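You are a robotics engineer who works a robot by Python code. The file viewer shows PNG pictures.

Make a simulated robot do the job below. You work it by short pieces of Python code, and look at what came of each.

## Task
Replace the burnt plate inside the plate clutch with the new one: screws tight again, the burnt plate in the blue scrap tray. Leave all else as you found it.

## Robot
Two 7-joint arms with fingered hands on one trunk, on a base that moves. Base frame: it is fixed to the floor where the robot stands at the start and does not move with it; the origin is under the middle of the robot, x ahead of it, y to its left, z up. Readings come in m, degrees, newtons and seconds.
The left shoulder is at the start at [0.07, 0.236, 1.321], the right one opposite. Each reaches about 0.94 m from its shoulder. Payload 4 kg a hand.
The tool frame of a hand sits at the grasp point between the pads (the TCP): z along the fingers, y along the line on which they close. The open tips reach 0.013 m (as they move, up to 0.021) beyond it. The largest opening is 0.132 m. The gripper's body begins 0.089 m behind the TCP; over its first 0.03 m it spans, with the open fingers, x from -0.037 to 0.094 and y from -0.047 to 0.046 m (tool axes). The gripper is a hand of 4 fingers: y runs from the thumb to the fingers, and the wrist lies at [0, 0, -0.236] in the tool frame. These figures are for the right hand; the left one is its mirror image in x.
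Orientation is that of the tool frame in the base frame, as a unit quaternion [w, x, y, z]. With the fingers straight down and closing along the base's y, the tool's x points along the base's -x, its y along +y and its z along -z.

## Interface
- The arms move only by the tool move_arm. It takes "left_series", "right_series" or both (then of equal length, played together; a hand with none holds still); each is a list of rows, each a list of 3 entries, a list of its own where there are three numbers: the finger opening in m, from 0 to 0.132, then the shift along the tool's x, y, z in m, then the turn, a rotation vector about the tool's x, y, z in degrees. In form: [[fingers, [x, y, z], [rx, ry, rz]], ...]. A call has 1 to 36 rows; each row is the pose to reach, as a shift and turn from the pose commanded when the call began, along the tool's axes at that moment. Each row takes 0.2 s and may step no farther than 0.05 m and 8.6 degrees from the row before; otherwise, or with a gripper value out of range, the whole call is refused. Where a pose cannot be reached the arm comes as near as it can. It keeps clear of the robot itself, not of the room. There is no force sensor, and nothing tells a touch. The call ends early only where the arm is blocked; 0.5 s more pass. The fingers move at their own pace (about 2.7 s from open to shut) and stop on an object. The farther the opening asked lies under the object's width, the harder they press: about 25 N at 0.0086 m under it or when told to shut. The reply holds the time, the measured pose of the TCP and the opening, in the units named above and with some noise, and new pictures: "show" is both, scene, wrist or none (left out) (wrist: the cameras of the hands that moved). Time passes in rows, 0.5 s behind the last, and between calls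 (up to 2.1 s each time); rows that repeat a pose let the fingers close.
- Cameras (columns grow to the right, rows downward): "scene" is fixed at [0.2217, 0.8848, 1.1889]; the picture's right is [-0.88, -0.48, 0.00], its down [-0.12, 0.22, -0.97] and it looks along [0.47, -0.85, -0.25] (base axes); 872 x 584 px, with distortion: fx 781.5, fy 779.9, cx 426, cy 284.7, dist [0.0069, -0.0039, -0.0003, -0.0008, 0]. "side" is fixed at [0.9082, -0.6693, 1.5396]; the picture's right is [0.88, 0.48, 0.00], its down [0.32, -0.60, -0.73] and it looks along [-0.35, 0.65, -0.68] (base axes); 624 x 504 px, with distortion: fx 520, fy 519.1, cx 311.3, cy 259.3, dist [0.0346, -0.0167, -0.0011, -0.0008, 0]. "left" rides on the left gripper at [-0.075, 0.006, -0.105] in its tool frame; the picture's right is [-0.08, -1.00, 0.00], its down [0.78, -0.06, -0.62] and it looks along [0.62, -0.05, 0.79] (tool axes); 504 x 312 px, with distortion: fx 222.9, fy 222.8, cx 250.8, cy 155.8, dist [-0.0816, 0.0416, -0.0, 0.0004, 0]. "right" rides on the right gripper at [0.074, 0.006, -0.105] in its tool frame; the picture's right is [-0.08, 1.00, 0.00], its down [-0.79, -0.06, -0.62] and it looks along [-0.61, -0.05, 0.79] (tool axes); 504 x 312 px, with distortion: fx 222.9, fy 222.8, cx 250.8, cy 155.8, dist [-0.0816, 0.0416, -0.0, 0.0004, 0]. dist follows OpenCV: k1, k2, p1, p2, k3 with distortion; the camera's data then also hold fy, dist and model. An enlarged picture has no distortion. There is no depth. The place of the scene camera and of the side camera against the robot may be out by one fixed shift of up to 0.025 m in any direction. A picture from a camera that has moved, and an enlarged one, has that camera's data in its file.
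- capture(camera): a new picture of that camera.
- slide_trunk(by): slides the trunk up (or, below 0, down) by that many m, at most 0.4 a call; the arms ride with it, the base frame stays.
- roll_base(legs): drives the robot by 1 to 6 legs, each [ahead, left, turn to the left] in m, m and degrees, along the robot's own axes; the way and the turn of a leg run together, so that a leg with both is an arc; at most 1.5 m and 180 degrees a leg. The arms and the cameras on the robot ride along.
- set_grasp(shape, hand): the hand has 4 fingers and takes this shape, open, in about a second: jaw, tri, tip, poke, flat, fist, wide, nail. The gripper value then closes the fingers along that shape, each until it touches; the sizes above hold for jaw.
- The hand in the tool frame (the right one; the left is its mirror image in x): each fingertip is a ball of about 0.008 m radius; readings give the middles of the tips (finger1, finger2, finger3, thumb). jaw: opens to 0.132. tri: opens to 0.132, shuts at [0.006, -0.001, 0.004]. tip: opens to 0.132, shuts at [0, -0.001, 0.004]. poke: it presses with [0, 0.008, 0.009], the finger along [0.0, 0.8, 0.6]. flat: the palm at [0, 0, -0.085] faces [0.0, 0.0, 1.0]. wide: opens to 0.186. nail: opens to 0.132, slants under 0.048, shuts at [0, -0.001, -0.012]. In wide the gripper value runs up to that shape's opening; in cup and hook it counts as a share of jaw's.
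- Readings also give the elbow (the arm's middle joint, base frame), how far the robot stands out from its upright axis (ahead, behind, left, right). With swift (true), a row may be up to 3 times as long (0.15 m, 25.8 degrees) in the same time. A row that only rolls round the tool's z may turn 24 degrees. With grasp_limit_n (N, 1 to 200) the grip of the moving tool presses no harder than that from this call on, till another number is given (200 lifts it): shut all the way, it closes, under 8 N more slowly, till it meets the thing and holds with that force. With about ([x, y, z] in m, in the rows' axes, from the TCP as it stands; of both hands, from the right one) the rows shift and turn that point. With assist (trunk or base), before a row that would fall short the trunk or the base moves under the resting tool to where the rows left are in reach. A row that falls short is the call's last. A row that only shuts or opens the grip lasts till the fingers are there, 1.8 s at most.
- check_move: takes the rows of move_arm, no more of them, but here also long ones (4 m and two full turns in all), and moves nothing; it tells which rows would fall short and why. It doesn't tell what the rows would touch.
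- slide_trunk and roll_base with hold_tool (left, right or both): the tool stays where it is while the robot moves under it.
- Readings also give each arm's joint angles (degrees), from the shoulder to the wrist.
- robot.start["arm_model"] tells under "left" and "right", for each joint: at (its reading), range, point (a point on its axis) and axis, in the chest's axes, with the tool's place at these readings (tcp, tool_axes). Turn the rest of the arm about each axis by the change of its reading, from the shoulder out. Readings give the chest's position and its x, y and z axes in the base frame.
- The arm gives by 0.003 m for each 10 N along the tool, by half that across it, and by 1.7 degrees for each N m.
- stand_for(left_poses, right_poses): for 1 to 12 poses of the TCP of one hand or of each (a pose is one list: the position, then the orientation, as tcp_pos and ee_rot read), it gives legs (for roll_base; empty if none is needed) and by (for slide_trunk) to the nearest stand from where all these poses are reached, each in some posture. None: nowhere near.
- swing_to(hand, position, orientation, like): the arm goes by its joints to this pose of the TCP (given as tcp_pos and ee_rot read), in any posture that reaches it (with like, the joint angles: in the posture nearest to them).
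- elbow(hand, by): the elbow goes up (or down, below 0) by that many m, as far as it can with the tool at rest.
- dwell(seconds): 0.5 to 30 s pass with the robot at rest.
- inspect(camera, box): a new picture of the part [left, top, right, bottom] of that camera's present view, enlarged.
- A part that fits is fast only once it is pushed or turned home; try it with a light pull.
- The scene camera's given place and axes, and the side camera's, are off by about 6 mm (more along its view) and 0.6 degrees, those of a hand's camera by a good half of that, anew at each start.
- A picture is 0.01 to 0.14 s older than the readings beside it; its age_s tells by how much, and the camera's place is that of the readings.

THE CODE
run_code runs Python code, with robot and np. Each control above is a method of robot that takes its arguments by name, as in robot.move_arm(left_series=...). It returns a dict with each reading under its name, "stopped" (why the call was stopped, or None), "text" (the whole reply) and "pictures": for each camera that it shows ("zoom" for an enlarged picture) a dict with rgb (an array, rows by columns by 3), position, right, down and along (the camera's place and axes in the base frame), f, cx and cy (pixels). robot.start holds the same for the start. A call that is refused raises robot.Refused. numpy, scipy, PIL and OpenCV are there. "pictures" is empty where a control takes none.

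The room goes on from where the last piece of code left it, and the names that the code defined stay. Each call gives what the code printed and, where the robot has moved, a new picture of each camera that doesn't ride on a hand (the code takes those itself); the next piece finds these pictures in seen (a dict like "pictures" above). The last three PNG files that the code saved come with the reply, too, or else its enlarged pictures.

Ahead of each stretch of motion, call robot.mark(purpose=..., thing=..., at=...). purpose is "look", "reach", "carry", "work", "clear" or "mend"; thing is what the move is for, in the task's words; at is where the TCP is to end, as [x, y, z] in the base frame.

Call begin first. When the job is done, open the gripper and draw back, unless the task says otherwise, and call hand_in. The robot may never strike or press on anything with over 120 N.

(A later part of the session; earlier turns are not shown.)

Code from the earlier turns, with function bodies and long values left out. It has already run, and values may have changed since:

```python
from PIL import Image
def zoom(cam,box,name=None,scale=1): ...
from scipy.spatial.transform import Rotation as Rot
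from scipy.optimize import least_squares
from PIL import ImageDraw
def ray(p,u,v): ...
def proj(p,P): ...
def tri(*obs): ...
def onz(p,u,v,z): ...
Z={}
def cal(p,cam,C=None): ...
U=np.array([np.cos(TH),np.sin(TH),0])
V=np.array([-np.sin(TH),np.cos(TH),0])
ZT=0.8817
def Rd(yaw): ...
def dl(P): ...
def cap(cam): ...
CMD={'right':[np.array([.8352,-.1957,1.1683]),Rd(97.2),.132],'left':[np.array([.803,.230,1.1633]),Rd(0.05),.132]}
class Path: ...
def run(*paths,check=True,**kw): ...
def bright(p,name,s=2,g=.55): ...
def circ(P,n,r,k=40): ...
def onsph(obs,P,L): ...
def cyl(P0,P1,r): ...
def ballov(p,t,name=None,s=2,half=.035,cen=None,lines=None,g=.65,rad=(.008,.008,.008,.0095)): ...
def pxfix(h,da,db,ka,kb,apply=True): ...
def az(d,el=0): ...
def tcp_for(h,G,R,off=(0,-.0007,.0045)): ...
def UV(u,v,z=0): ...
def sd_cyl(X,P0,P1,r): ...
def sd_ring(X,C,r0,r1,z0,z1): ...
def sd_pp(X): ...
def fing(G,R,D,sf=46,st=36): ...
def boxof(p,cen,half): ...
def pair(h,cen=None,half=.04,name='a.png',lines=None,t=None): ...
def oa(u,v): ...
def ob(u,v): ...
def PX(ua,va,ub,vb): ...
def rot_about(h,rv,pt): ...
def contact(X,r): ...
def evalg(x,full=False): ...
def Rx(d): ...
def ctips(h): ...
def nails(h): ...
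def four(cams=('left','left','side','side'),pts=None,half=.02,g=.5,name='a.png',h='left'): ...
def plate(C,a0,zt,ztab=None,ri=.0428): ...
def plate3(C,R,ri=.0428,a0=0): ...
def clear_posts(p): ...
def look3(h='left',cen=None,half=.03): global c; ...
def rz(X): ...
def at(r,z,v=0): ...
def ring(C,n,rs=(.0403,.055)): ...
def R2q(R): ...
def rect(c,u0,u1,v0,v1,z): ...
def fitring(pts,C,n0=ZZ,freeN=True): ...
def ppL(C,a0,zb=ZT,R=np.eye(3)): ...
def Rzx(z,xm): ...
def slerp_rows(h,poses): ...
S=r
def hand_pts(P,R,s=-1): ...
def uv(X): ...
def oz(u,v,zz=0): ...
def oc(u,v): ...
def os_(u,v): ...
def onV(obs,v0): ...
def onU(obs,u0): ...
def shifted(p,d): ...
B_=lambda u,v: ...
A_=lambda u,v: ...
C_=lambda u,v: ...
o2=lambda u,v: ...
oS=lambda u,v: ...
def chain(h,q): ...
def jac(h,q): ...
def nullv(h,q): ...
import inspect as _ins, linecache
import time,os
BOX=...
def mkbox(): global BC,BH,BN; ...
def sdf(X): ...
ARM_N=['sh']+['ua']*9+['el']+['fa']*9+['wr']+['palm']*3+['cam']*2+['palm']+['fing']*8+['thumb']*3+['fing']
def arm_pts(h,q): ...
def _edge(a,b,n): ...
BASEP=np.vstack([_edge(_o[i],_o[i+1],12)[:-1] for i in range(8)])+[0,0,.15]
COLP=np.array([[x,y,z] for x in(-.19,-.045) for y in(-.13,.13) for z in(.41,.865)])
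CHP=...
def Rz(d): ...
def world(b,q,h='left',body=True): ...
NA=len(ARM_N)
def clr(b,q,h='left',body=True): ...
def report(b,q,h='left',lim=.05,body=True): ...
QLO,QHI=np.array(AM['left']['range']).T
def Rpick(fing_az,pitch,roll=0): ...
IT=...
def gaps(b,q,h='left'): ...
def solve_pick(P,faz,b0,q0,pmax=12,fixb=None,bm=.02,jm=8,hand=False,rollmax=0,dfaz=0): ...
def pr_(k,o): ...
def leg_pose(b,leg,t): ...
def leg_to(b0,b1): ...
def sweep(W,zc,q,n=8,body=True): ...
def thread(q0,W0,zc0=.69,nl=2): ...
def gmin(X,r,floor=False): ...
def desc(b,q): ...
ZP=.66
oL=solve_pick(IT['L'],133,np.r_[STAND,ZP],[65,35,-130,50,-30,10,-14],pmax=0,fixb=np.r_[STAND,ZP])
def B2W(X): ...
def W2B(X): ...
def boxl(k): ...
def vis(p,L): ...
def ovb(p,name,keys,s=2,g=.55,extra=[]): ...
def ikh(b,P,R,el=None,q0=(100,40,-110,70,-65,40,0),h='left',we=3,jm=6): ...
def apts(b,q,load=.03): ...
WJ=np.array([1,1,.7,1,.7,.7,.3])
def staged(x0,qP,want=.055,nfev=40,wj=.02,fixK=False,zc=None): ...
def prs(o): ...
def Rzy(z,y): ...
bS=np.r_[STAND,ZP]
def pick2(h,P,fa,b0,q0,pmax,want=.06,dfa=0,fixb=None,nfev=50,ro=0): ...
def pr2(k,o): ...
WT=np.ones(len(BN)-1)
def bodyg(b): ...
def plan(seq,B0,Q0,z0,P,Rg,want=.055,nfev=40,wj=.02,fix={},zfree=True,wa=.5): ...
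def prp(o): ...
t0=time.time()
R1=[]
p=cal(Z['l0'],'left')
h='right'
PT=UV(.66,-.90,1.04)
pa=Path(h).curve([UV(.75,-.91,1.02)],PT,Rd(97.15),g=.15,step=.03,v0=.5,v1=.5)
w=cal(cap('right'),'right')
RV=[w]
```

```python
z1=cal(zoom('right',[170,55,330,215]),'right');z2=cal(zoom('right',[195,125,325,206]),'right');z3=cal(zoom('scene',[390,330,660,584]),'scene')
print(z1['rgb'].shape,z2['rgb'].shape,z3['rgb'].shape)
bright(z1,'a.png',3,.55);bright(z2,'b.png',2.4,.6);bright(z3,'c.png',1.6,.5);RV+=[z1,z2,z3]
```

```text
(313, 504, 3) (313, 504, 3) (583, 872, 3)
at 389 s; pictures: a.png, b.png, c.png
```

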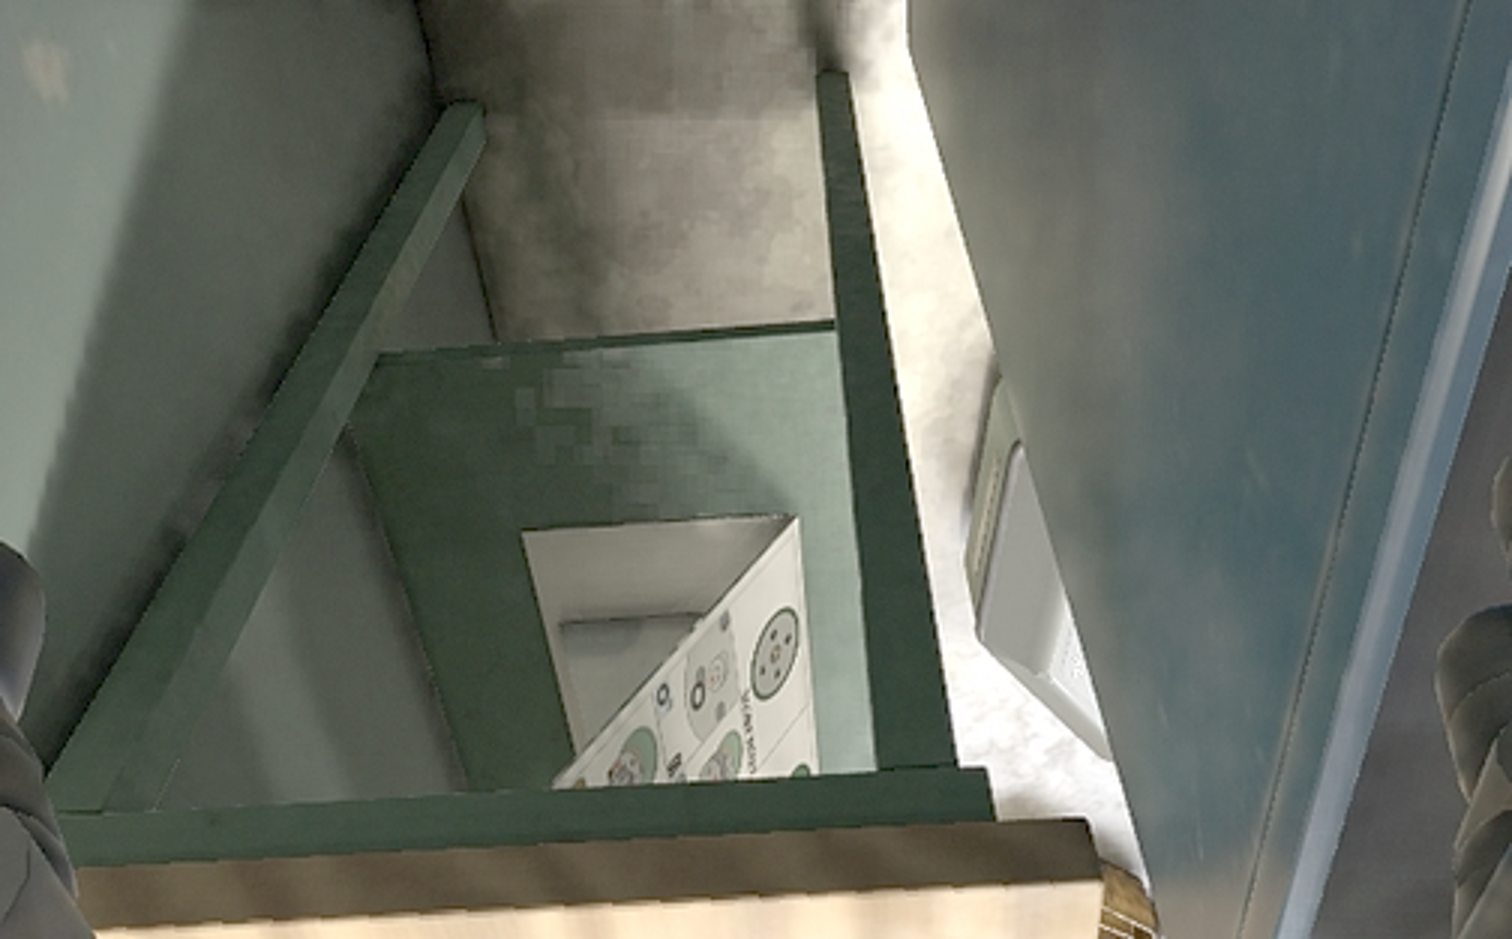

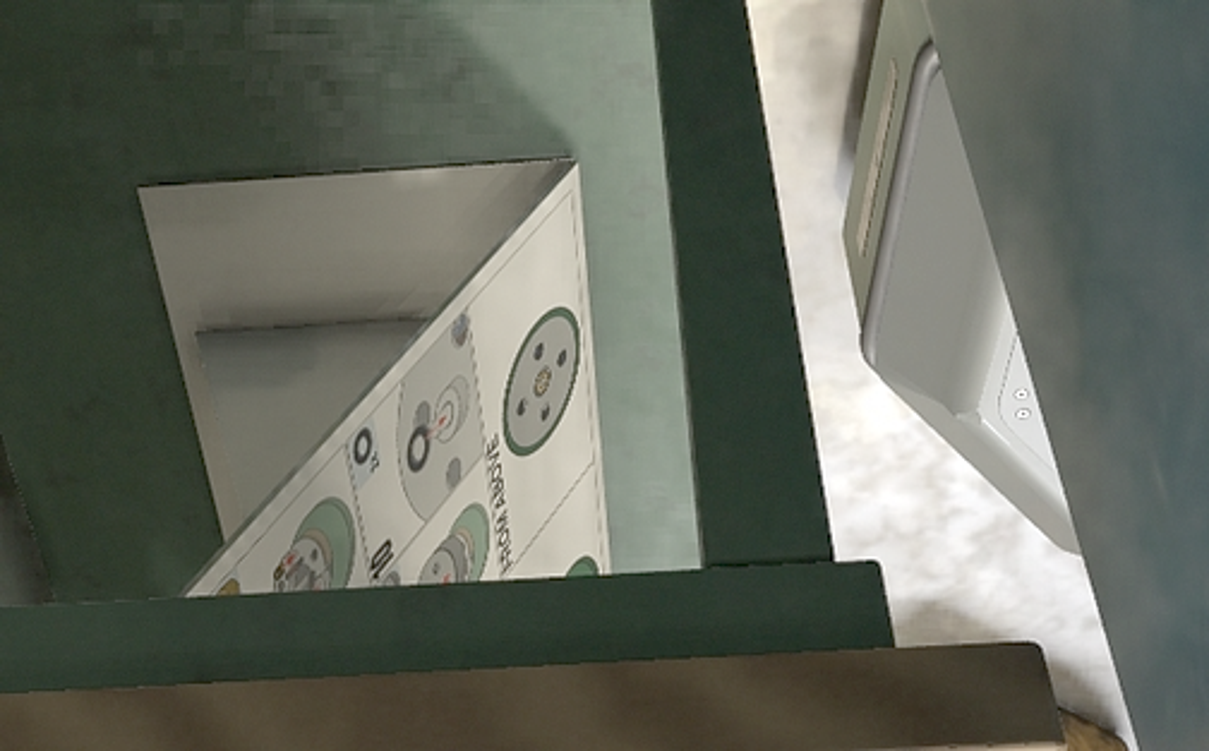

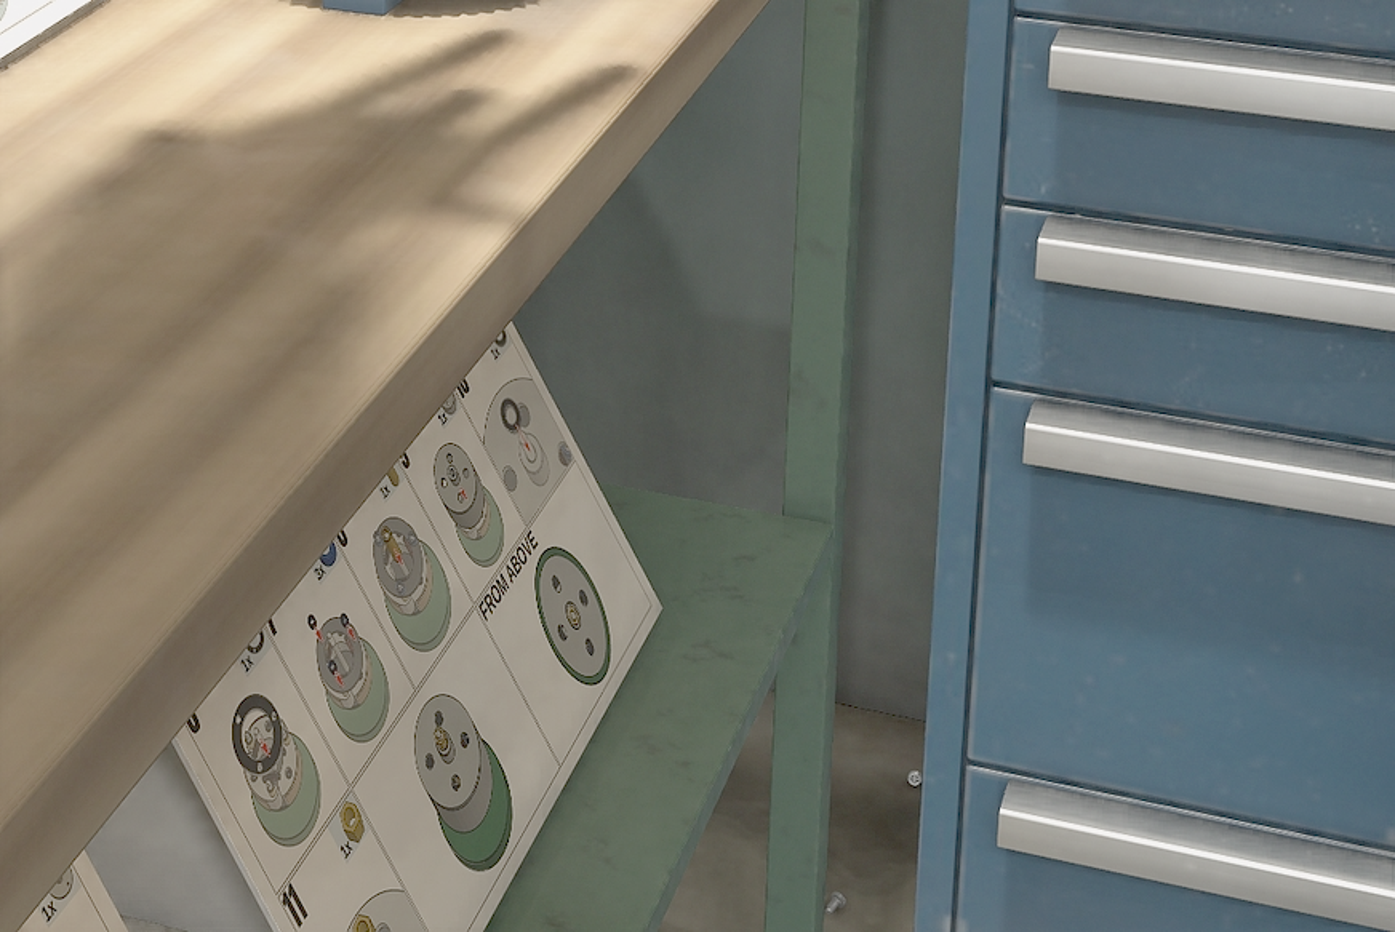

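```python
def px(p,u,v,s): return (p,(u+.5)/s-.5,(v+.5)/s-.5)
def T2(*o): X,e=tri(*o);return W2B(X).round(4),np.round(np.array(e)*1000,1)
def oz(o,z): return W2B(onz(*o,z)).round(4)
def oV(o,v): a,d=ray(*o);return W2B(a+d*(v-a@V)/(d@V)).round(4)
def oU(o,u): a,d=ray(*o);return W2B(a+d*(u-a@U)/(d@U)).round(4)
print('poster corner',T2(px(z2,578,163,2.4),px(z3,662,608,1.6)))
print('shelf-leg inner corner',T2(px(z1,835,331,3),px(z3,783,516,1.6)))
print('fleg foot',oz(px(z1,817,72,3),0),oz(px(z1,848,70,3),0),'bleg foot',oz(px(z1,450,102,3),0),oz(px(z1,480,101,3),0),oz(px(z1,485,143,3),0))
print('cab corner',oz(px(z1,909,45,3),0),oz(px(z1,907,0,3),0))
print('top corner',oz(px(z1,1100,879,3),ZT),oz(px(z1,100,930,3),ZT))
vt=oz(px(z1,1100,879,3),ZT)[1]
print('top under',oV(px(z1,1086,818,3),vt))
vl=oz(px(z1,817,72,3),0)[1]
for v_ in (vl,vt+.004):
    print('V',v_,'rail',oV(px(z1,986,767,3),v_),oV(px(z1,100,811,3),v_),'leg top',oV(px(z1,876,770,3),v_),oV(px(z1,957,766,3),v_),'bleg',oV(px(z1,104,808,3),v_))
print('poster foot',oz(px(z2,138,186,2.4),.424),oz(px(z2,572,158,2.4),.424),'edge',oV(px(z2,186,597,2.4),-.483),oV(px(z3,513,323,1.6),-.483))
print('shelf edge',oz(px(z1,835,331,3),.42),oz(px(z1,380,364,3),.42))
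print('s1',oz(px(z3,914,778,1.6),.0054),'s2',oz(px(z3,838,901,1.6),.0054))
```

```text
poster corner (array([ 0.6659, -0.4774,  0.4245]), array([1.2, 1.2]))
shelf-leg inner corner (array([ 0.6338, -0.6116,  0.4183]), array([2.6, 2.6]))
fleg foot [ 0.6337 -0.6459  0.    ] [ 0.607  -0.6456 -0.    ] bleg foot [ 0.9553 -0.6446  0.    ] [ 0.9289 -0.6435  0.    ] [ 0.9322 -0.607   0.    ]
cab corner [ 0.5545 -0.6622  0.    ] [ 0.556  -0.6981  0.    ]
top corner [ 0.5696 -0.6487  0.8817] [ 0.8965 -0.6455  0.8817]
top under [ 0.5691 -0.6487  0.8563]
V -0.6459 rail [ 0.5983 -0.6459  0.8283] [ 0.919  -0.6459  0.8284] leg top [ 0.6368 -0.6459  0.8271] [ 0.6083 -0.6459  0.8271] bleg [ 0.918  -0.6459  0.827 ]
V -0.6447 rail [ 0.5981 -0.6447  0.8271] [ 0.9199 -0.6447  0.8272] leg top [ 0.6367 -0.6447  0.8259] [ 0.6081 -0.6447  0.8259] bleg [ 0.919  -0.6447  0.8258]
poster foot [ 0.858  -0.4784  0.424 ] [ 0.6696 -0.4795  0.424 ] edge [ 0.8025 -0.483   0.673 ] [ 0.7517 -0.483   0.5693]
shelf edge [ 0.6364 -0.6119  0.42  ] [ 0.9243 -0.6102  0.42  ]
s1 [ 0.6142 -1.0306  0.0054] s2 [ 0.6345 -0.8641  0.0054]
at 389 s; pictures: none, as the robot has not moved
```

```python
BOX.update(fleg=[(.604,-.646,-1),(.636,-.612,.86)],bleg=[(.921,-.646,-1),(.955,-.611,.86)],shelf=[(.603,-.613,.398),(.955,.49,.42)],top=[(.561,-.65,.851),(.96,.507,.881)],
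 apronF=[(.596,-.646,.82),(.636,.5,.86)],apronS=[(.596,-.646,.824),(.955,-.612,.86)],cabinet=[(-.14,-1.2,-1),(.554,-.659,.967)],handles=[(-.11,-.66,.03),(.525,-.627,.95)],table=[(-1.5,-1.2,-1),(-.38,-.25,.9)]);mkbox()
WT=np.ones(len(BN)-1);WT[BN.index('poster')]=1.2
src=_ins.getsource(plan).replace('n=5*dense','n=7*dense').replace('n=8*dense','n=9*dense').replace("(np.diff(Q,axis=0)*WJ).ravel()/10*wj,","(np.diff(Q,axis=0)*WJ).ravel()/10*wj,(Q[0]+Q[2]-2*Q[1])*WJ/10*wj*2,(Q[-1]+Q[-3]-2*Q[-2])*WJ/10*wj*2,")
exec(src)
t0=time.time();R1=[]
for K,W,S_,qA,qB,fa in [([.10,.05,-80],[.19,-.29,-83],[.37,-.32,-94],[135,25,-125,115,-60,30,-130],[112,50,-105,58,-75,15,-130],13),
                     ([.0,-.12,-60],[.19,-.29,-80],[.37,-.32,-94],[135,45,-125,120,-64,30,-130],[112,50,-105,58,-75,15,-130],13),
                     ([.0,-.12,-60],[.19,-.29,-80],[.37,-.32,-94],[135,45,-125,120,-64,30,-20],[112,50,-105,58,-75,15,-20],133),
                     ([.05,-.05,-70],[.19,-.27,-80],[.37,-.32,-94],[135,45,-125,120,-64,30,-75],[112,50,-105,58,-75,15,-75],133)]:
    qA=np.array(qA,float);qB=np.array(qB,float);qP=oL['q'].copy();qP[6]+=fa-133
    o=plan('aabbaa',[K,W,S_],[qA,(qA+qB)/2,qB,(qB+qP)/2,qP],.65,IT['L'],Rpick(fa,0),nfev=45,wj=.06,want=.06);o['fa']=fa;R1.append(o);print(fa,round(o['c'],2),round(o['m']*1000),round(time.time()-t0))
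R1.sort(key=lambda o:o['c']);prp(R1[0]);prp(R1[1])
```

```text
13 3.6 24 13
13 2.79 27 28
133 4.44 18 43
133 3.03 22 58
== z 0.626 c 2.79 min 27
  [ -0.046  -0.249 -57.922] [ 130   31 -132  129  -57   91  -36] el [ 0.46 -0.31  0.81] wr [ 0.32 -0.51  0.59] tcp [ 0.19 -0.32  0.53] z [-0.5  0.8 -0.2] y [0.4 0.5 0.8] 
      a cam-handles:31 wr-apronF:35 el-top:38 cam-fleg:39 fa-apronF:39
  [ -0.046  -0.249 -57.922] [ 130   84 -110   79  -37   71 -137] el [ 0.51 -0.05  0.66] wr [ 0.74 -0.3   0.74] tcp [ 0.61 -0.49  0.72] z [-0.6 -0.8 -0.1] y [ 0.5 -0.2 -0.8] 
      a load-fleg:30 cam-poster:38 thumb-fleg:38 fa-apronF:39 palm-poster:40 fing-poster:41 thumb-apronF:42
  [ -0.046  -0.249 -57.922] [ 111   48  -94   45  -78   26 -134] el [ 0.52 -0.26  0.72] wr [ 0.72 -0.49  0.74] tcp [ 0.7  -0.63  0.55] z [-0.1 -0.6 -0.8] y [ 0.2  0.8 -0.6] 
      b load-fleg:37 palm-fleg:40 wr-apronS:41 thumb-fleg:43 fa-apronS:44
  [  0.19   -0.32  -79.027] [ 111   48  -94   45  -78   26 -134] el [ 0.71 -0.53  0.72] wr [ 0.82 -0.82  0.74] tcp [ 0.75 -0.95  0.55] z [-0.3 -0.5 -0.8] y [ 0.5  0.6 -0.6] 
      b load-sidewall:39 cam-sidewall:40 wr-backwall:40 el-bleg:42 thumb-sidewall:44 ua-poster:44
  [  0.353  -0.333 -89.899] [ 111   48  -94   45  -78   26 -134] el [ 0.83 -0.64  0.72] wr [ 0.88 -0.94  0.74] tcp [ 0.79 -1.05  0.55] z [-0.4 -0.5 -0.8] y [ 0.6  0.5 -0.6] 
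      a load-sidewall:34 cam-sidewall:35 el-bleg:38 wr-backwall:38 thumb-sidewall:40 ua-poster:43 fa-backwall:44
  [  0.353  -0.333 -89.899] [ 104   45 -116   52  -72   31 -115] el [ 0.82 -0.66  0.68] wr [ 0.85 -0.96  0.58] tcp [ 0.79 -0.99  0.35] z [-0.3 -0.1 -1. ] y [ 0.5  0.8 -0.3] 
      a ua-fleg:27 ua-poster:35 fing-backwall:40
  [  0.353  -0.333 -89.899] [  72   35 -131   47  -40   20 -141] el [ 0.77 -0.68  0.52] wr [ 0.81 -0.9   0.25] tcp [ 0.81 -0.9   0.02] z [-0. -0. -1.] y [ 1.   0.2 -0. ] 
      . ua-fleg:27 ua-poster:33 fing-backwall:41
== z 0.616 c 3.03 min 22
  [ -0.119  -0.34  -48.467] [ 104   92  -79  123  -64   58 -137] el [ 0.37 -0.02  0.63] wr [ 0.47 -0.32  0.69] tcp [ 0.32 -0.45  0.56] z [-0.6 -0.6 -0.5] y [ 0.6  0.1 -0.8] 
      a 
  [ -0.119  -0.34  -48.467] [ 106   81  -81   84  -68   59 -139] el [ 0.41 -0.07  0.65] wr [ 0.63 -0.29  0.71] tcp [ 0.52 -0.49  0.63] z [-0.4 -0.8 -0.4] y [ 0.3  0.2 -0.9] 
      a cam-poster:34 load-fleg:35 fa-apronF:36 fing-poster:40
  [ -0.119  -0.34  -48.467] [ 111   58  -83   45  -76   46 -140] el [ 0.44 -0.2   0.7 ] wr [ 0.7  -0.35  0.75] tcp [ 0.67 -0.56  0.66] z [-0.1 -0.9 -0.4] y [ 0.1  0.4 -0.9] 
      b load-fleg:22 wr-apronS:25 cam-poster:26 fa-apronS:32 thumb-fleg:34 wr-poster:34 fa-apronF:35 fa-poster:36 fing-poster:38 palm-poster:41 el-poster:42 wr-bleg:42
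  [  0.222  -0.325 -88.782] [ 111   58  -83   45  -76   46 -140] el [ 0.74 -0.58  0.7 ] wr [ 0.84 -0.86  0.75] tcp [ 0.68 -1.    0.66] z [-0.7 -0.6 -0.4] y [ 0.4  0.2 -0.9] 
      b cam-sidewall:30 wr-backwall:37 ua-fleg:38 ua-poster:40 el-bleg:41 load-sidewall:43 fa-backwall:44
  [  0.356  -0.302 -98.264] [ 111   58  -83   45  -76   46 -140] el [ 0.83 -0.64  0.7 ] wr [ 0.88 -0.94  0.75] tcp [ 0.7  -1.05  0.66] z [-0.8 -0.5 -0.4] y [ 0.4  0.2 -0.9] 
      a cam-sidewall:28 wr-backwall:36 el-bleg:38 ua-poster:39 thumb-sidewall:40 load-sidewall:41 fa-backwall:42
  [  0.356  -0.302 -98.264] [ 107   56 -114   54  -74   44  -65] el [ 0.82 -0.65  0.67] wr [ 0.84 -0.96  0.59] tcp [ 0.72 -0.99  0.39] z [-0.5 -0.1 -0.8] y [-0.2  1.  -0. ] 
      a ua-fleg:26 ua-poster:34
  [  0.356  -0.302 -98.264] [  70   46 -124   49  -43   18  -24] el [ 0.77 -0.67  0.51] wr [ 0.81 -0.9   0.25] tcp [ 0.81 -0.9   0.02] z [-0. -0. -1.] y [-0.7  0.7 -0. ] 
      . ua-fleg:25 ua-poster:32
at 389 s; pictures: none, as the robot has not moved
```

```python
src2=src.replace("(Q[0]+Q[2]-2*Q[1])*WJ/10*wj*2,","(Q[0]+Q[2]-2*Q[1])/10*wj*6,(Q[0]-Q[2])[4:]/10*wj*1.5,").replace("n=7*dense","n=4*dense").replace("n=9*dense","n=8*dense")
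exec(src2)
t0=time.time();R1=[]
for j7,fa in [(-140,13),(-95,13),(-50,133),(-5,133),(45,133),(100,253)]:
    qA=np.array([135,50,-115,110,-65,15,j7],float);qB=np.array([112,50,-100,52,-76,15,j7],float);qP=oL['q'].copy();qP[6]+=fa-133
    o=plan('aabbaa',[[-.04,-.17,-62],[.19,-.31,-81],[.38,-.325,-94]],[qA,(qA+qB)/2,qB,(qB+qP)/2,qP],.65,IT['L'],Rpick(fa,0),nfev=50,wj=.06,want=.058,wa=.3);o['fa']=fa;R1.append(o);print(j7,fa,round(o['c'],2),round(o['m']*1000),o['Q'][2].round(),round(time.time()-t0))
R1.sort(key=lambda o:o['c']);prp(R1[0]);prp(R1[1])
```

```text
-140 13 1.38 24 [ 120.   55. -107.   50.  -73.   41. -133.] 11
-95 13 3.74 24 [ 116.   53.  -99.   51.  -74.   25. -110.] 21
-50 133 3.23 15 [ 123.   54. -109.   62.  -78.   -1.  -48.] 31
-5 133 3.34 18 [ 122.   53. -107.   62.  -77.   -6.  -27.] 43
45 133 40.5 -26 [ 120.   41. -117.   47.  -77.   32.   61.] 55
100 253 1.86 25 [ 127.   54. -120.   59.  -80.   26.  147.] 65
== z 0.614 c 1.38 min 24
  [ -0.055  -0.34  -55.579] [ 152  137  -82  136  -64   75 -140] el [ 0.33 -0.02  0.41] wr [ 0.47 -0.15  0.67] tcp [ 0.33 -0.34  0.67] z [-0.6 -0.8  0. ] y [ 0.7 -0.5 -0.6] 
      a wr-apronF:35 cam-apronF:36 palm-apronF:43
  [ -0.055  -0.34  -55.579] [ 137   99  -95   93  -68   59 -137] el [ 0.46 -0.05  0.59] wr [ 0.67 -0.24  0.74] tcp [ 0.57 -0.46  0.71] z [-0.4 -0.9 -0.1] y [ 0.4 -0.  -0.9] 
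      a load-fleg:23 cam-poster:29 thumb-fleg:33 wr-apronF:36 fing-poster:37 palm-poster:41 fa-apronF:43 palm-apronF:43
  [ -0.055  -0.34  -55.579] [ 120   55 -107   50  -73   41 -133] el [ 0.51 -0.28  0.72] wr [ 0.74 -0.48  0.74] tcp [ 0.72 -0.65  0.57] z [-0.1 -0.7 -0.7] y [ 0.2  0.7 -0.7] 
      b wr-apronS:38 fa-apronS:41 wr-poster:43
  [  0.156  -0.331 -81.07 ] [ 120   55 -107   50  -73   41 -133] el [ 0.69 -0.52  0.72] wr [ 0.82 -0.81  0.74] tcp [ 0.72 -0.94  0.57] z [-0.4 -0.6 -0.7] y [ 0.5  0.5 -0.7] 
      b cam-sidewall:38 wr-backwall:40 el-bleg:41 ua-poster:44 load-sidewall:44
  [  0.352  -0.321 -94.897] [ 120   55 -107   50  -73   41 -133] el [ 0.83 -0.63  0.72] wr [ 0.88 -0.94  0.74] tcp [ 0.75 -1.05  0.57] z [-0.5 -0.5 -0.7] y [ 0.6  0.4 -0.7] 
      a cam-sidewall:32 el-bleg:36 wr-backwall:38 load-sidewall:40 ua-poster:42 fa-bleg:43 fa-backwall:44
  [  0.352  -0.321 -94.897] [ 102   52 -121   54  -68   33 -113] el [ 0.82 -0.66  0.65] wr [ 0.86 -0.96  0.53] tcp [ 0.79 -0.98  0.3 ] z [-0.3 -0.1 -1. ] y [ 0.5  0.8 -0.2] 
      a ua-fleg:28 ua-poster:35 fing-backwall:40
  [  0.352  -0.321 -94.897] [  72   44 -126   51  -42   17 -143] el [ 0.78 -0.68  0.52] wr [ 0.81 -0.9   0.25] tcp [ 0.81 -0.9   0.02] z [-0. -0. -1.] y [ 1.   0.2 -0. ] 
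      . ua-fleg:27 ua-poster:33 fing-backwall:41
== z 0.603 c 1.86 min 25
  [ -0.06   -0.339 -56.635] [152 133 -81 135 -64  47 123] el [ 0.34 -0.03  0.42] wr [ 0.47 -0.16  0.68] tcp [ 0.43 -0.39  0.69] z [-0.2 -1.   0. ] y [ 0.4 -0.1  0.9] 
      a wr-apronF:37 fing-apronF:40 cam-apronF:43
  [ -0.06   -0.339 -56.635] [ 141   95 -101   96  -71   37  135] el [ 0.47 -0.08  0.6 ] wr [ 0.64 -0.3   0.74] tcp [ 0.61 -0.51  0.64] z [-0.1 -0.9 -0.4] y [ 0.9 -0.3  0.4] 
      a load-fleg:28 cam-fleg:31 thumb-fleg:33 fing-poster:33 palm-poster:35 wr-apronF:36
  [ -0.06   -0.339 -56.635] [ 127   54 -120   59  -80   26  147] el [ 0.5  -0.28  0.73] wr [ 0.7  -0.51  0.73] tcp [ 0.72 -0.6   0.51] z [ 0.1 -0.4 -0.9] y [ 1.  -0.1  0.1] 
      b thumb-fleg:29 el-apronF:34 palm-poster:39
  [  0.229  -0.339 -84.815] [ 127   54 -120   59  -80   26  147] el [ 0.75 -0.55  0.73] wr [ 0.82 -0.85  0.73] tcp [ 0.79 -0.94  0.51] z [-0.1 -0.4 -0.9] y [ 0.8 -0.5  0.1] 
      b fing-sidewall:33 el-apronS:38 ua-poster:41 fing-backwall:41 el-bleg:42
  [  0.341  -0.328 -92.789] [ 127   54 -120   59  -80   26  147] el [ 0.83 -0.61  0.73] wr [ 0.86 -0.91  0.73] tcp [ 0.82 -1.    0.51] z [-0.2 -0.4 -0.9] y [ 0.8 -0.6  0.1] 
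      a fing-sidewall:30 el-apronS:38 el-bleg:39 ua-poster:40 fing-backwall:41
  [  0.341  -0.328 -92.789] [ 106   50 -130   60  -71   29  141] el [ 0.81 -0.66  0.65] wr [ 0.85 -0.93  0.51] tcp [ 0.82 -0.93  0.27] z [-0.1  0.  -1. ] y [ 0.6 -0.8 -0.1] 
      a ua-fleg:25 ua-poster:34
  [  0.341  -0.328 -92.789] [  74   43 -127   52  -44   17   96] el [ 0.78 -0.67  0.51] wr [ 0.81 -0.9   0.25] tcp [ 0.81 -0.9   0.02] z [-0. -0. -1.] y [-0.3 -1.   0. ] 
      . ua-fleg:25 ua-poster:32
at 389 s; pictures: none, as the robot has not moved
```

```python
def curb():
    x,y,hd=S['robot x, y, heading'];X=W2B(np.array([x,y,0]));return np.array([X[0],X[1],hd-7.15,S['chest position'][2]])
def curq(h='left'): return np.array(S[h+'_joint angles'],float)
def ovm(p,name,s=1,g=.6,hs=('left','right')):
    im=Image.fromarray(((p['rgb']/255.)**g*255).astype(np.uint8));im=im.resize((int(im.width*s),int(im.height*s)),Image.BICUBIC);d=ImageDraw.Draw(im)
    for h in hs:
        X,r,T,R=world(curb(),curq(h),h,body=False);X=B2W(X)
        for P,rr in zip(X,r):
            z=(P-p['position'])@p['along']
            if z<.05: continue
            u,v=(proj(p,P)[0]+.5)*s;k=rr*p['f']*s/z;d.ellipse([u-k,v-k,u+k,v+k],outline=(0,255,0))
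    im.save(name)
for h in('left','right'):
    X,r,T,R=world(curb(),curq(h),h,body=False);print(h,((B2W(T)[0]-S[h+'_tcp_pos'])*1000).round(1),((B2W(X[10])[0]-S[h+'_elbow'])*1000).round(1))
a=cal(zoom('scene',[330,0,720,260]),'scene');ovm(a,'a.png',1.6)
b=cal(zoom('side',[310,0,470,190]),'side');ovm(b,'b.png',1.9,hs=('left',))
```

```text
left [-4.3  6.5  0.8] [-3.2  5.  -1. ]
right [0.9 8.1 3.4] [-0.4  5.2 -0.3]
at 389 s; pictures: a.png, b.png
```

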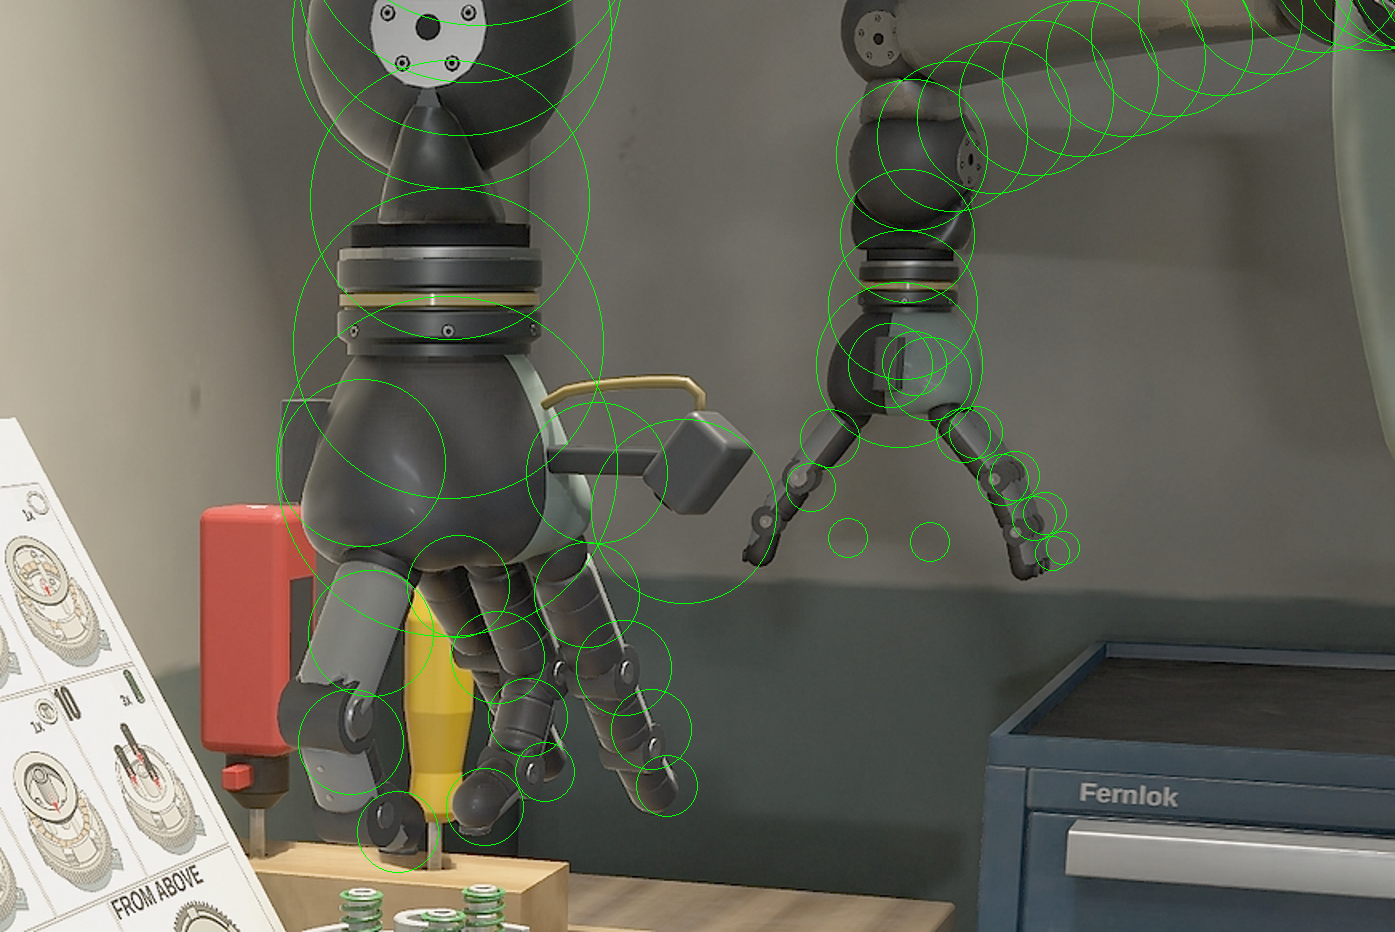

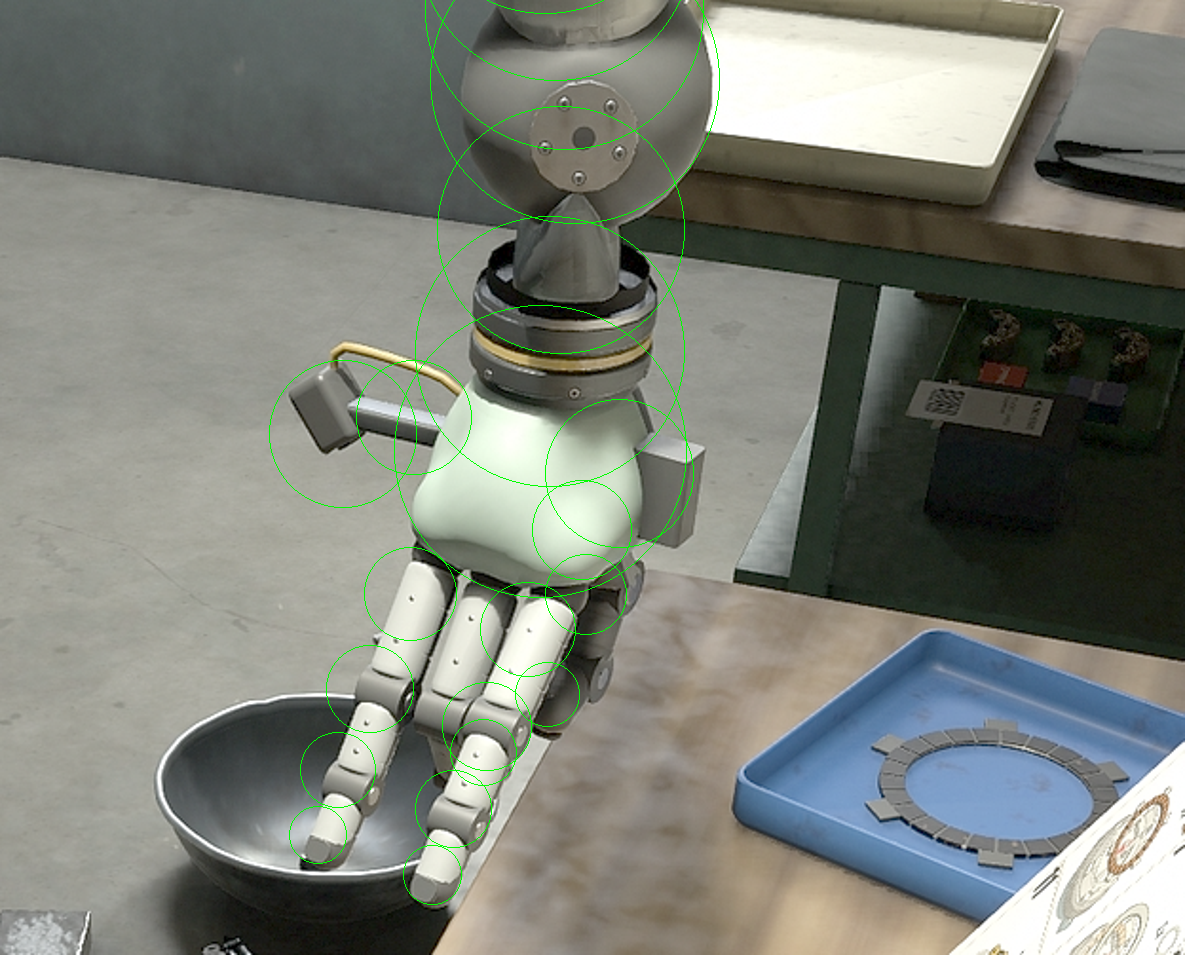

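```python
HT_=np.array([[0,0,-.20],[0,0,-.16],[0,0,-.118],[-.078,.004,-.118],[-.05,0,-.12],[.03,0,-.118],[.023,.045,-.075],[-.023,.045,-.075],[.023,.068,-.05],[-.023,.068,-.05],[.023,.09,-.028],[-.023,.09,-.028],[.023,.102,-.008],[-.023,.102,-.008],[0,-.045,-.065],[0,-.056,-.045],[0,-.045,-.014],[0,.025,-.01]])
HR_=np.array([.036,.034,.048,.021,.016,.022,.014,.014,.014,.014,.012,.012,.01,.01,.015,.014,.014,.012])
ARM_N=['sh']+['ua']*9+['el']+['fa']*7+['w5','w5','wr']+['palm']*3+['cam']*2+['palm']+['fing']*8+['thumb']*3+['fing']
ARM_R=np.r_[.065,[.05]*9,.053,np.linspace(.046,.038,7),.042,.038,.043,HR_]
tu=np.linspace(.035,.31,9)[:,None];tf=np.linspace(0,1,9)[1:-1,None]
def arm_pts(h,q):
    P,A,T,R=chain(h,q);m=np.array([1 if h=='left' else -1,1,1]);d=(P[2]-P[1]);d=d/np.linalg.norm(d)
    return np.vstack([P[1],P[1]+d*tu,P[3],P[3]+(P[4]-P[3])*tf,P[4],(P[4]+P[5])/2,P[5],T+(HT_*m)@R.T]),T,R
ALLN=ARM_N+['chest']*len(CHP)+['col']*len(COLP)+['base']*len(BASEP);print(len(ARM_N),NA)
a=cal(zoom('scene',[420,0,872,150]),'scene');ovm(a,'a.png',1.6)
b=cal(cap('side'),'side');ovm(b,'b.png',1.9)
w=cal(cap('left'),'left');ovm(w,'c.png',2.2,hs=('right',))
for h in('left','right'):
    P,A,T,R=chain(h,[0,0,0,0,0,0,0]);print(h,P.round(3).tolist(),A.round(2).tolist(),T.round(3))
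```

```text
39 39
left [[0.065, 0.163, 0.0], [0.065, 0.236, 0.0], [0.065, 0.236, -0.104], [0.098, 0.236, -0.347], [0.067, 0.236, -0.627], [0.068, 0.236, -0.706], [0.068, 0.236, -0.761]] [[0.0, -1.0, 0.0], [1.0, -0.0, 0.0], [-0.0, 0.0, 1.0], [-0.0, -1.0, 0.0], [1.0, -0.0, 0.0], [-0.0, -1.0, 0.0], [-0.0, 0.0, 1.0]] [ 0.069  0.236 -0.942]
right [[0.065, -0.162, 0.001], [0.065, -0.235, 0.001], [0.066, -0.235, -0.104], [0.098, -0.235, -0.347], [0.067, -0.235, -0.627], [0.068, -0.235, -0.705], [0.068, -0.235, -0.76]] [[0.0, -1.0, 0.0], [-1.0, -0.0, -0.0], [0.0, -0.0, -1.0], [0.0, -1.0, 0.0], [-1.0, -0.0, -0.0], [0.0, -1.0, 0.0], [0.0, -0.0, -1.0]] [ 0.069 -0.236 -0.942]
at 389 s; pictures: a.png, b.png, c.png
```

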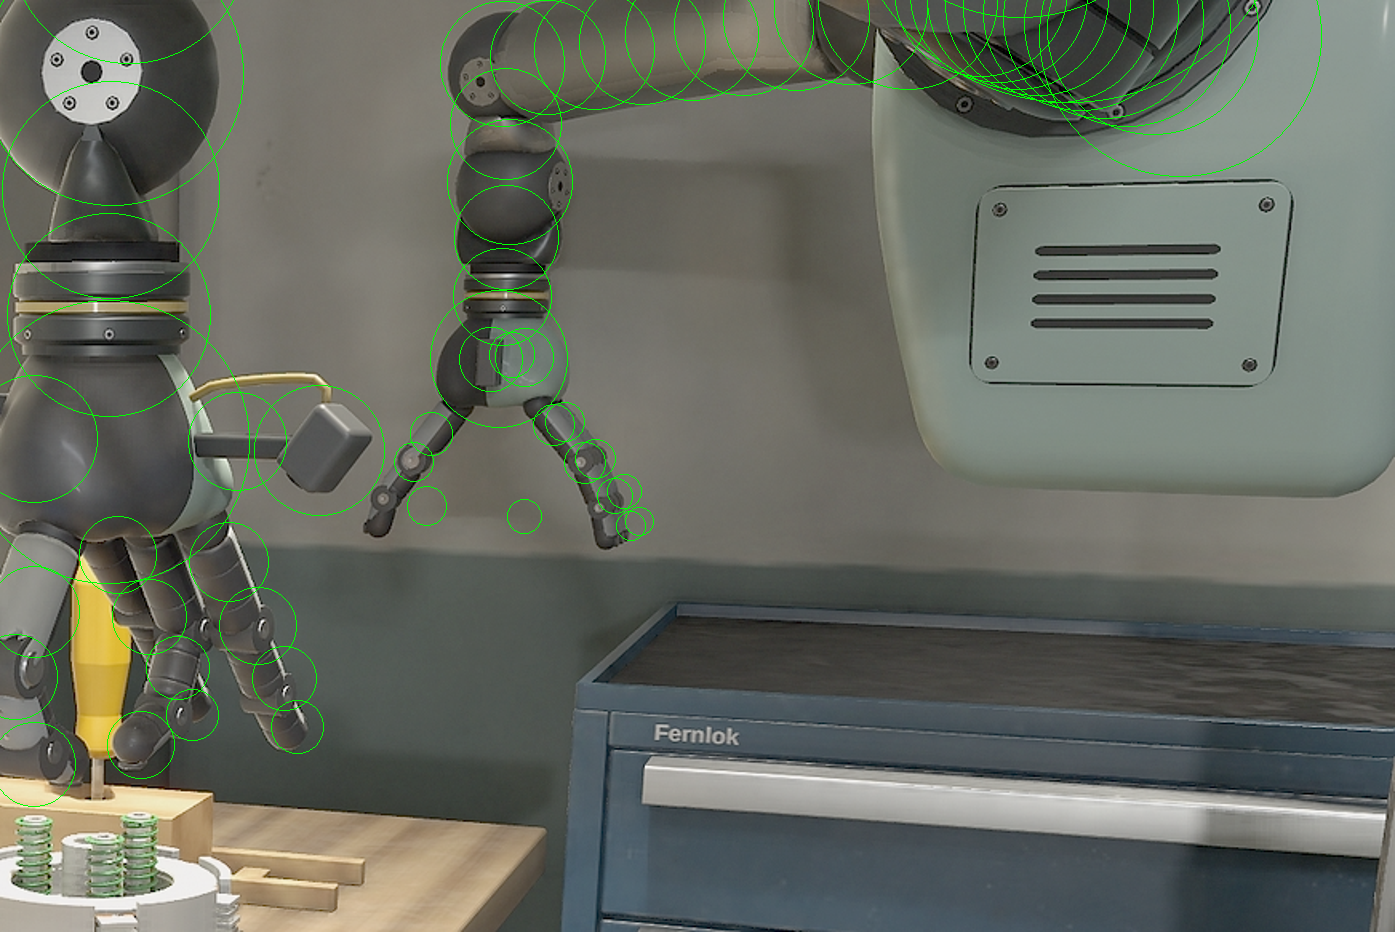

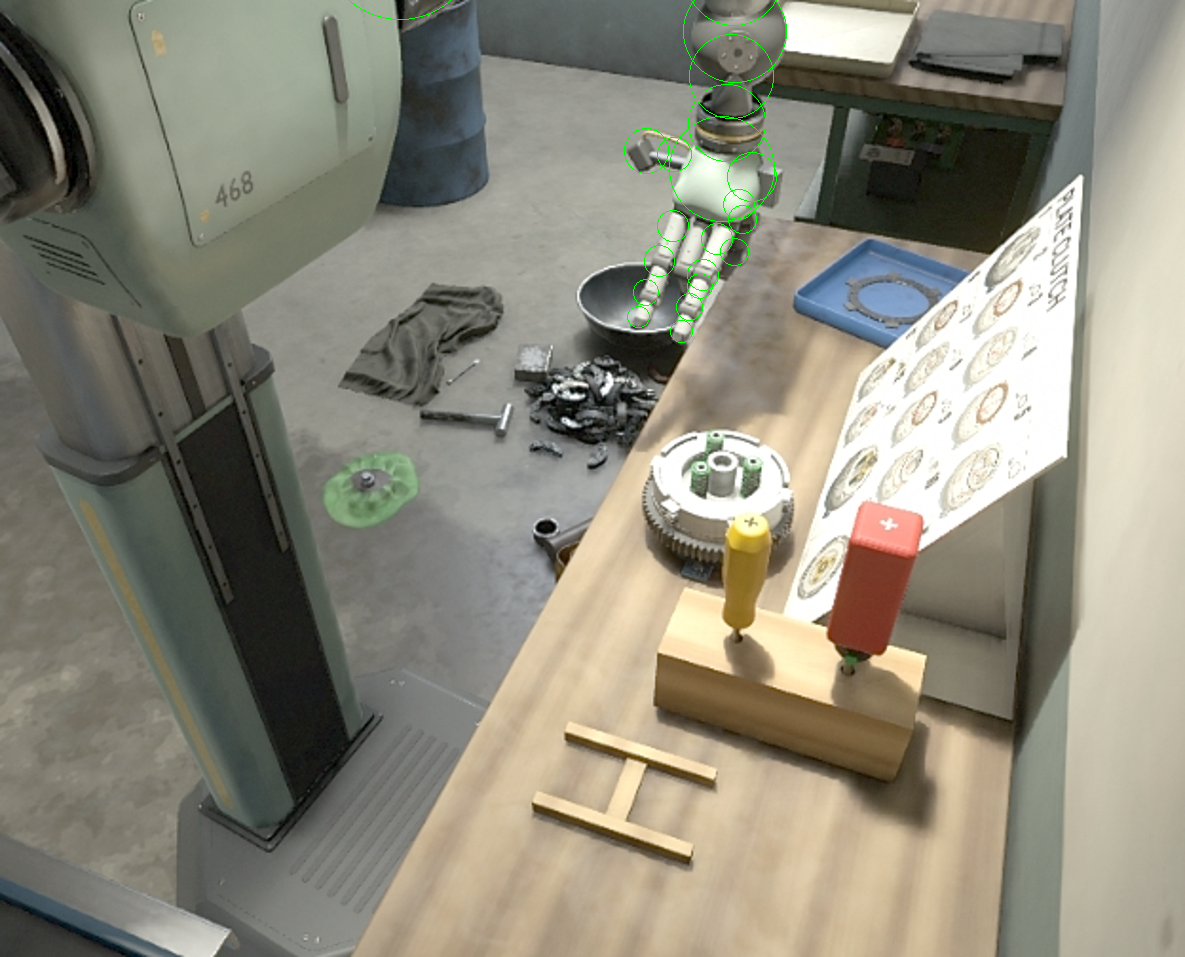

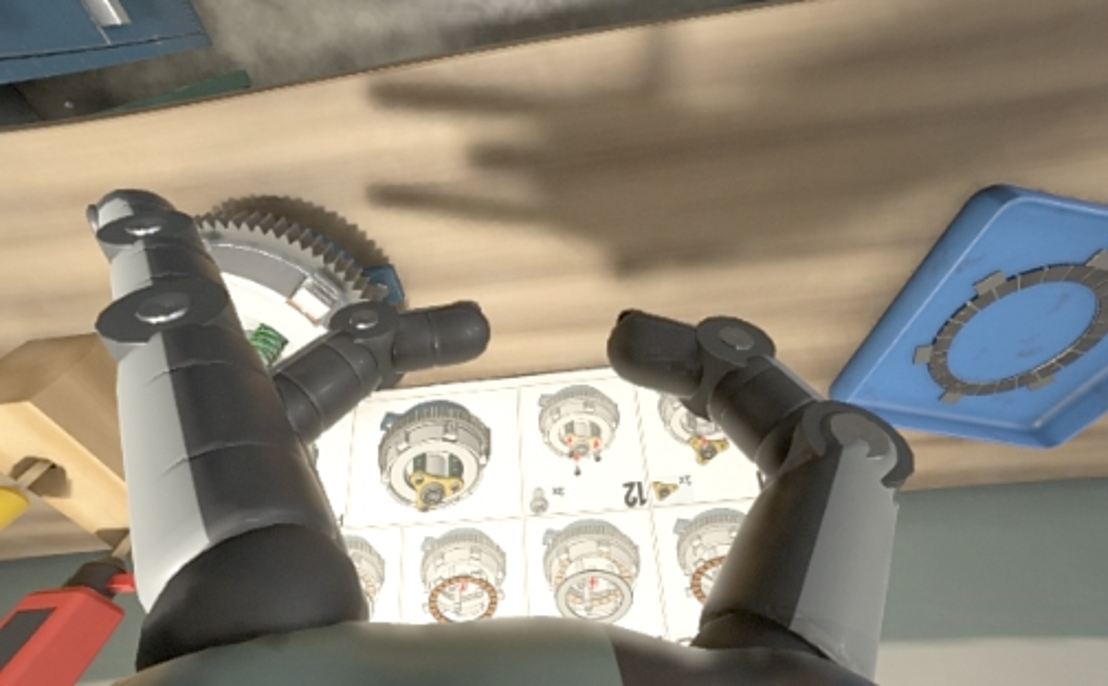

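```python
t0=time.time();PK={}
for k,fa,pm in [('L',13,0),('L',133,0),('L',13,25),('s2',-20,6),('s2',-20,25),('s3',35,6),('s3',35,25),('s1',10,25),('s1',-10,30),('s1',0,40)]:
    for q0 in ([62,35,-130,45,-40,15,-120+fa-15],[45,20,0,15,-15,-60,110+fa-15]):
        q0[6]=(q0[6]+180)%360-180
        o=solve_pick(IT[k],fa,[.39,-.33,-95,.65],q0,pmax=pm);pr_(k,o);PK[k,fa,pm,q0[2]]=o
print(time.time()-t0)
```

```text
L fa 13 [  0.395  -0.331 -94.882   0.681] [  65   34 -132   44  -33   19 -134] p -0 ro 0 m 44 e 0.0 col-top:20 base-handles:20 chest-top:20 chest-apronF:37
L fa 13 [  0.38   -0.329 -96.221   0.692] [ 44  31 -49  16 -55 -20 164] p -0 ro 0 m 34 e 0.0 base-handles:20 chest-top:20 col-top:31 ua-shelf:34 ua-fleg:34 ua-poster:34 el-shelf:34
L fa 133 [  0.395  -0.331 -94.899   0.681] [  65   35 -132   44  -33   19  -14] p 0 ro 0 m 44 e 0.0 col-top:20 base-handles:20 chest-top:20 chest-apronF:37
L fa 133 [  0.393  -0.33  -95.59    0.682] [  63   36 -127   43  -36   18  -18] p 0 ro 0 m 44 e 0.0 col-top:20 base-handles:20 chest-top:20 chest-apronF:39
L fa 13 [  0.382  -0.325 -99.364   0.687] [  66   49 -139   67  -10  -10 -128] p -20 ro 0 m 48 e 0.0 col-top:20 base-handles:20 chest-top:20
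L fa 13 [  0.377  -0.328 -96.952   0.718] [ 40  32 -50  18 -49 -17 164] p -4 ro 0 m 37 e 0.0 chest-top:20 base-handles:20 col-top:31 ua-poster:36 ua-fleg:36 sh-apronF:36 el-shelf:36
s2 fa -20 [  0.393  -0.333 -93.575   0.682] [  63   31 -121   65  -35   -7 -159] p -6 ro 0 m 42 e 0.0 thumb-cabinet:17 chest-top:20 base-handles:20 col-top:26 palm-cabinet:39
s2 fa -20 [  0.268  -0.243 -98.812   0.667] [ 44  19   6  10 -13 -61  71] p 6 ro 0 m -16 e 0.0 fa-cabinet:-16 fa-fleg:-16 el-fleg:-15 el-handles:-8 fa-shelf:-6 el-cabinet:-3 el-shelf:-2 fa-handles:3 ua-shelf:8 thumb-cabinet:14 ua-fleg:16 ua-handles:21 palm-cabinet:30 wr-cabinet:31 w5-cabinet:32 cam-cabinet:35
s2 fa -20 [  0.378  -0.327 -95.51    0.708] [  58   39 -131   71   -3  -16 -161] p -24 ro 0 m 46 e 0.0 chest-top:20 thumb-cabinet:22 base-handles:22 col-top:35
s2 fa -20 [  0.398  -0.327 -82.542   0.681] [ 52   7 -83  26 -56 -17 164] p 0 ro 0 m 0 e 0.6 el-fleg:0 el-shelf:2 fa-fleg:6 ua-poster:11 fa-shelf:14 thumb-cabinet:16 chest-top:19 base-handles:20 chest-apronF:20 ua-shelf:22 ua-fleg:25 palm-cabinet:34 cam-cabinet:38 wr-cabinet:39
s3 fa 35 [  0.397  -0.331 -94.338   0.606] [  69   28 -125   35  -43   16 -117] p -6 ro 0 m 27 e 0.0 col-top:20 base-handles:20 ua-fleg:26 ua-poster:26
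s3 fa 35 [  0.384  -0.326 -98.512   0.643] [ 48  26 -24  10 -42 -39 164] p -6 ro 0 m 4 e 0.0 ua-fleg:3 ua-shelf:3 col-top:20 base-handles:20 el-fleg:38
s3 fa 35 [  0.39   -0.328 -96.635   0.667] [  57   35 -111   45  -29  -16 -121] p -25 ro 0 m 38 e 0.0 col-top:20 base-handles:20 chest-top:34 ua-fleg:37 ua-poster:37
s3 fa 35 [  0.395  -0.331 -94.854   0.681] [ 45  20 -32  10 -30 -33 164] p -13 ro 0 m 11 e 0.0 ua-shelf:10 ua-fleg:10 col-top:20 base-handles:20 chest-top:20 el-fleg:22 el-shelf:30 ua-poster:37 chest-apronF:37
s1 fa 10 [  0.392  -0.329 -95.974   0.622] [  56   27  -91   49  -34  -25 -152] p -25 ro 0 m 19 e 0.0 thumb-cabinet:-11 wr-cabinet:0 palm-cabinet:4 ua-fleg:18 w5-cabinet:18 ua-shelf:18 col-top:20 base-handles:20 ua-poster:25 el-shelf:36
s1 fa 10 [  0.411  -0.339 -90.      0.629] [ 51   6 -50  18 -36 -36 164] p -15 ro 0 m -11 e 0.0 ua-fleg:-10 ua-shelf:-10 thumb-cabinet:-10 el-fleg:-1 wr-cabinet:7 palm-cabinet:7 col-top:19 base-handles:19 cam-sidewall:20 ua-poster:21 el-shelf:26 w5-cabinet:31 fa-fleg:32 chest-shelf:39
s1 fa -10 [  0.386  -0.327 -97.785   0.627] [  58   35 -105   56  -19  -14 -164] p -30 ro 0 m 29 e 0.0 thumb-cabinet:-4 col-top:20 base-handles:20 palm-cabinet:23 ua-fleg:29 ua-poster:29 ua-shelf:38 wr-cabinet:38
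s1 fa -10 [  0.384  -0.325 -98.737   0.686] [ 41  26 -69  34 -22 -13 164] p -29 ro 0 m 8 e 0.0 thumb-cabinet:-4 ua-fleg:8 el-shelf:8 ua-shelf:8 el-fleg:10 col-top:20 base-handles:20 chest-top:20 palm-cabinet:22 fa-fleg:27 fa-shelf:35 wr-cabinet:37
s1 fa -0 [  0.385  -0.326 -98.413   0.632] [  54   36 -107   60   -8  -27 -157] p -39 ro 0 m 29 e 0.0 thumb-cabinet:-8 palm-cabinet:13 wr-cabinet:18 col-top:20 base-handles:20 ua-fleg:29 ua-poster:29 ua-shelf:29 el-shelf:29 w5-cabinet:39
s1 fa -0 [  0.411  -0.339 -90.      0.647] [ 51   8 -63  19 -35 -24 164] p -19 ro 0 m -3 e 0.0 thumb-cabinet:-8 el-fleg:-2 ua-fleg:-2 ua-shelf:-2 palm-cabinet:13 wr-cabinet:17 col-top:19 base-handles:20 el-shelf:22 ua-poster:26 cam-sidewall:28 fa-fleg:28 chest-apronF:33 w5-cabinet:38
5.2475316524505615
at 389 s; pictures: none, as the robot has not moved
```

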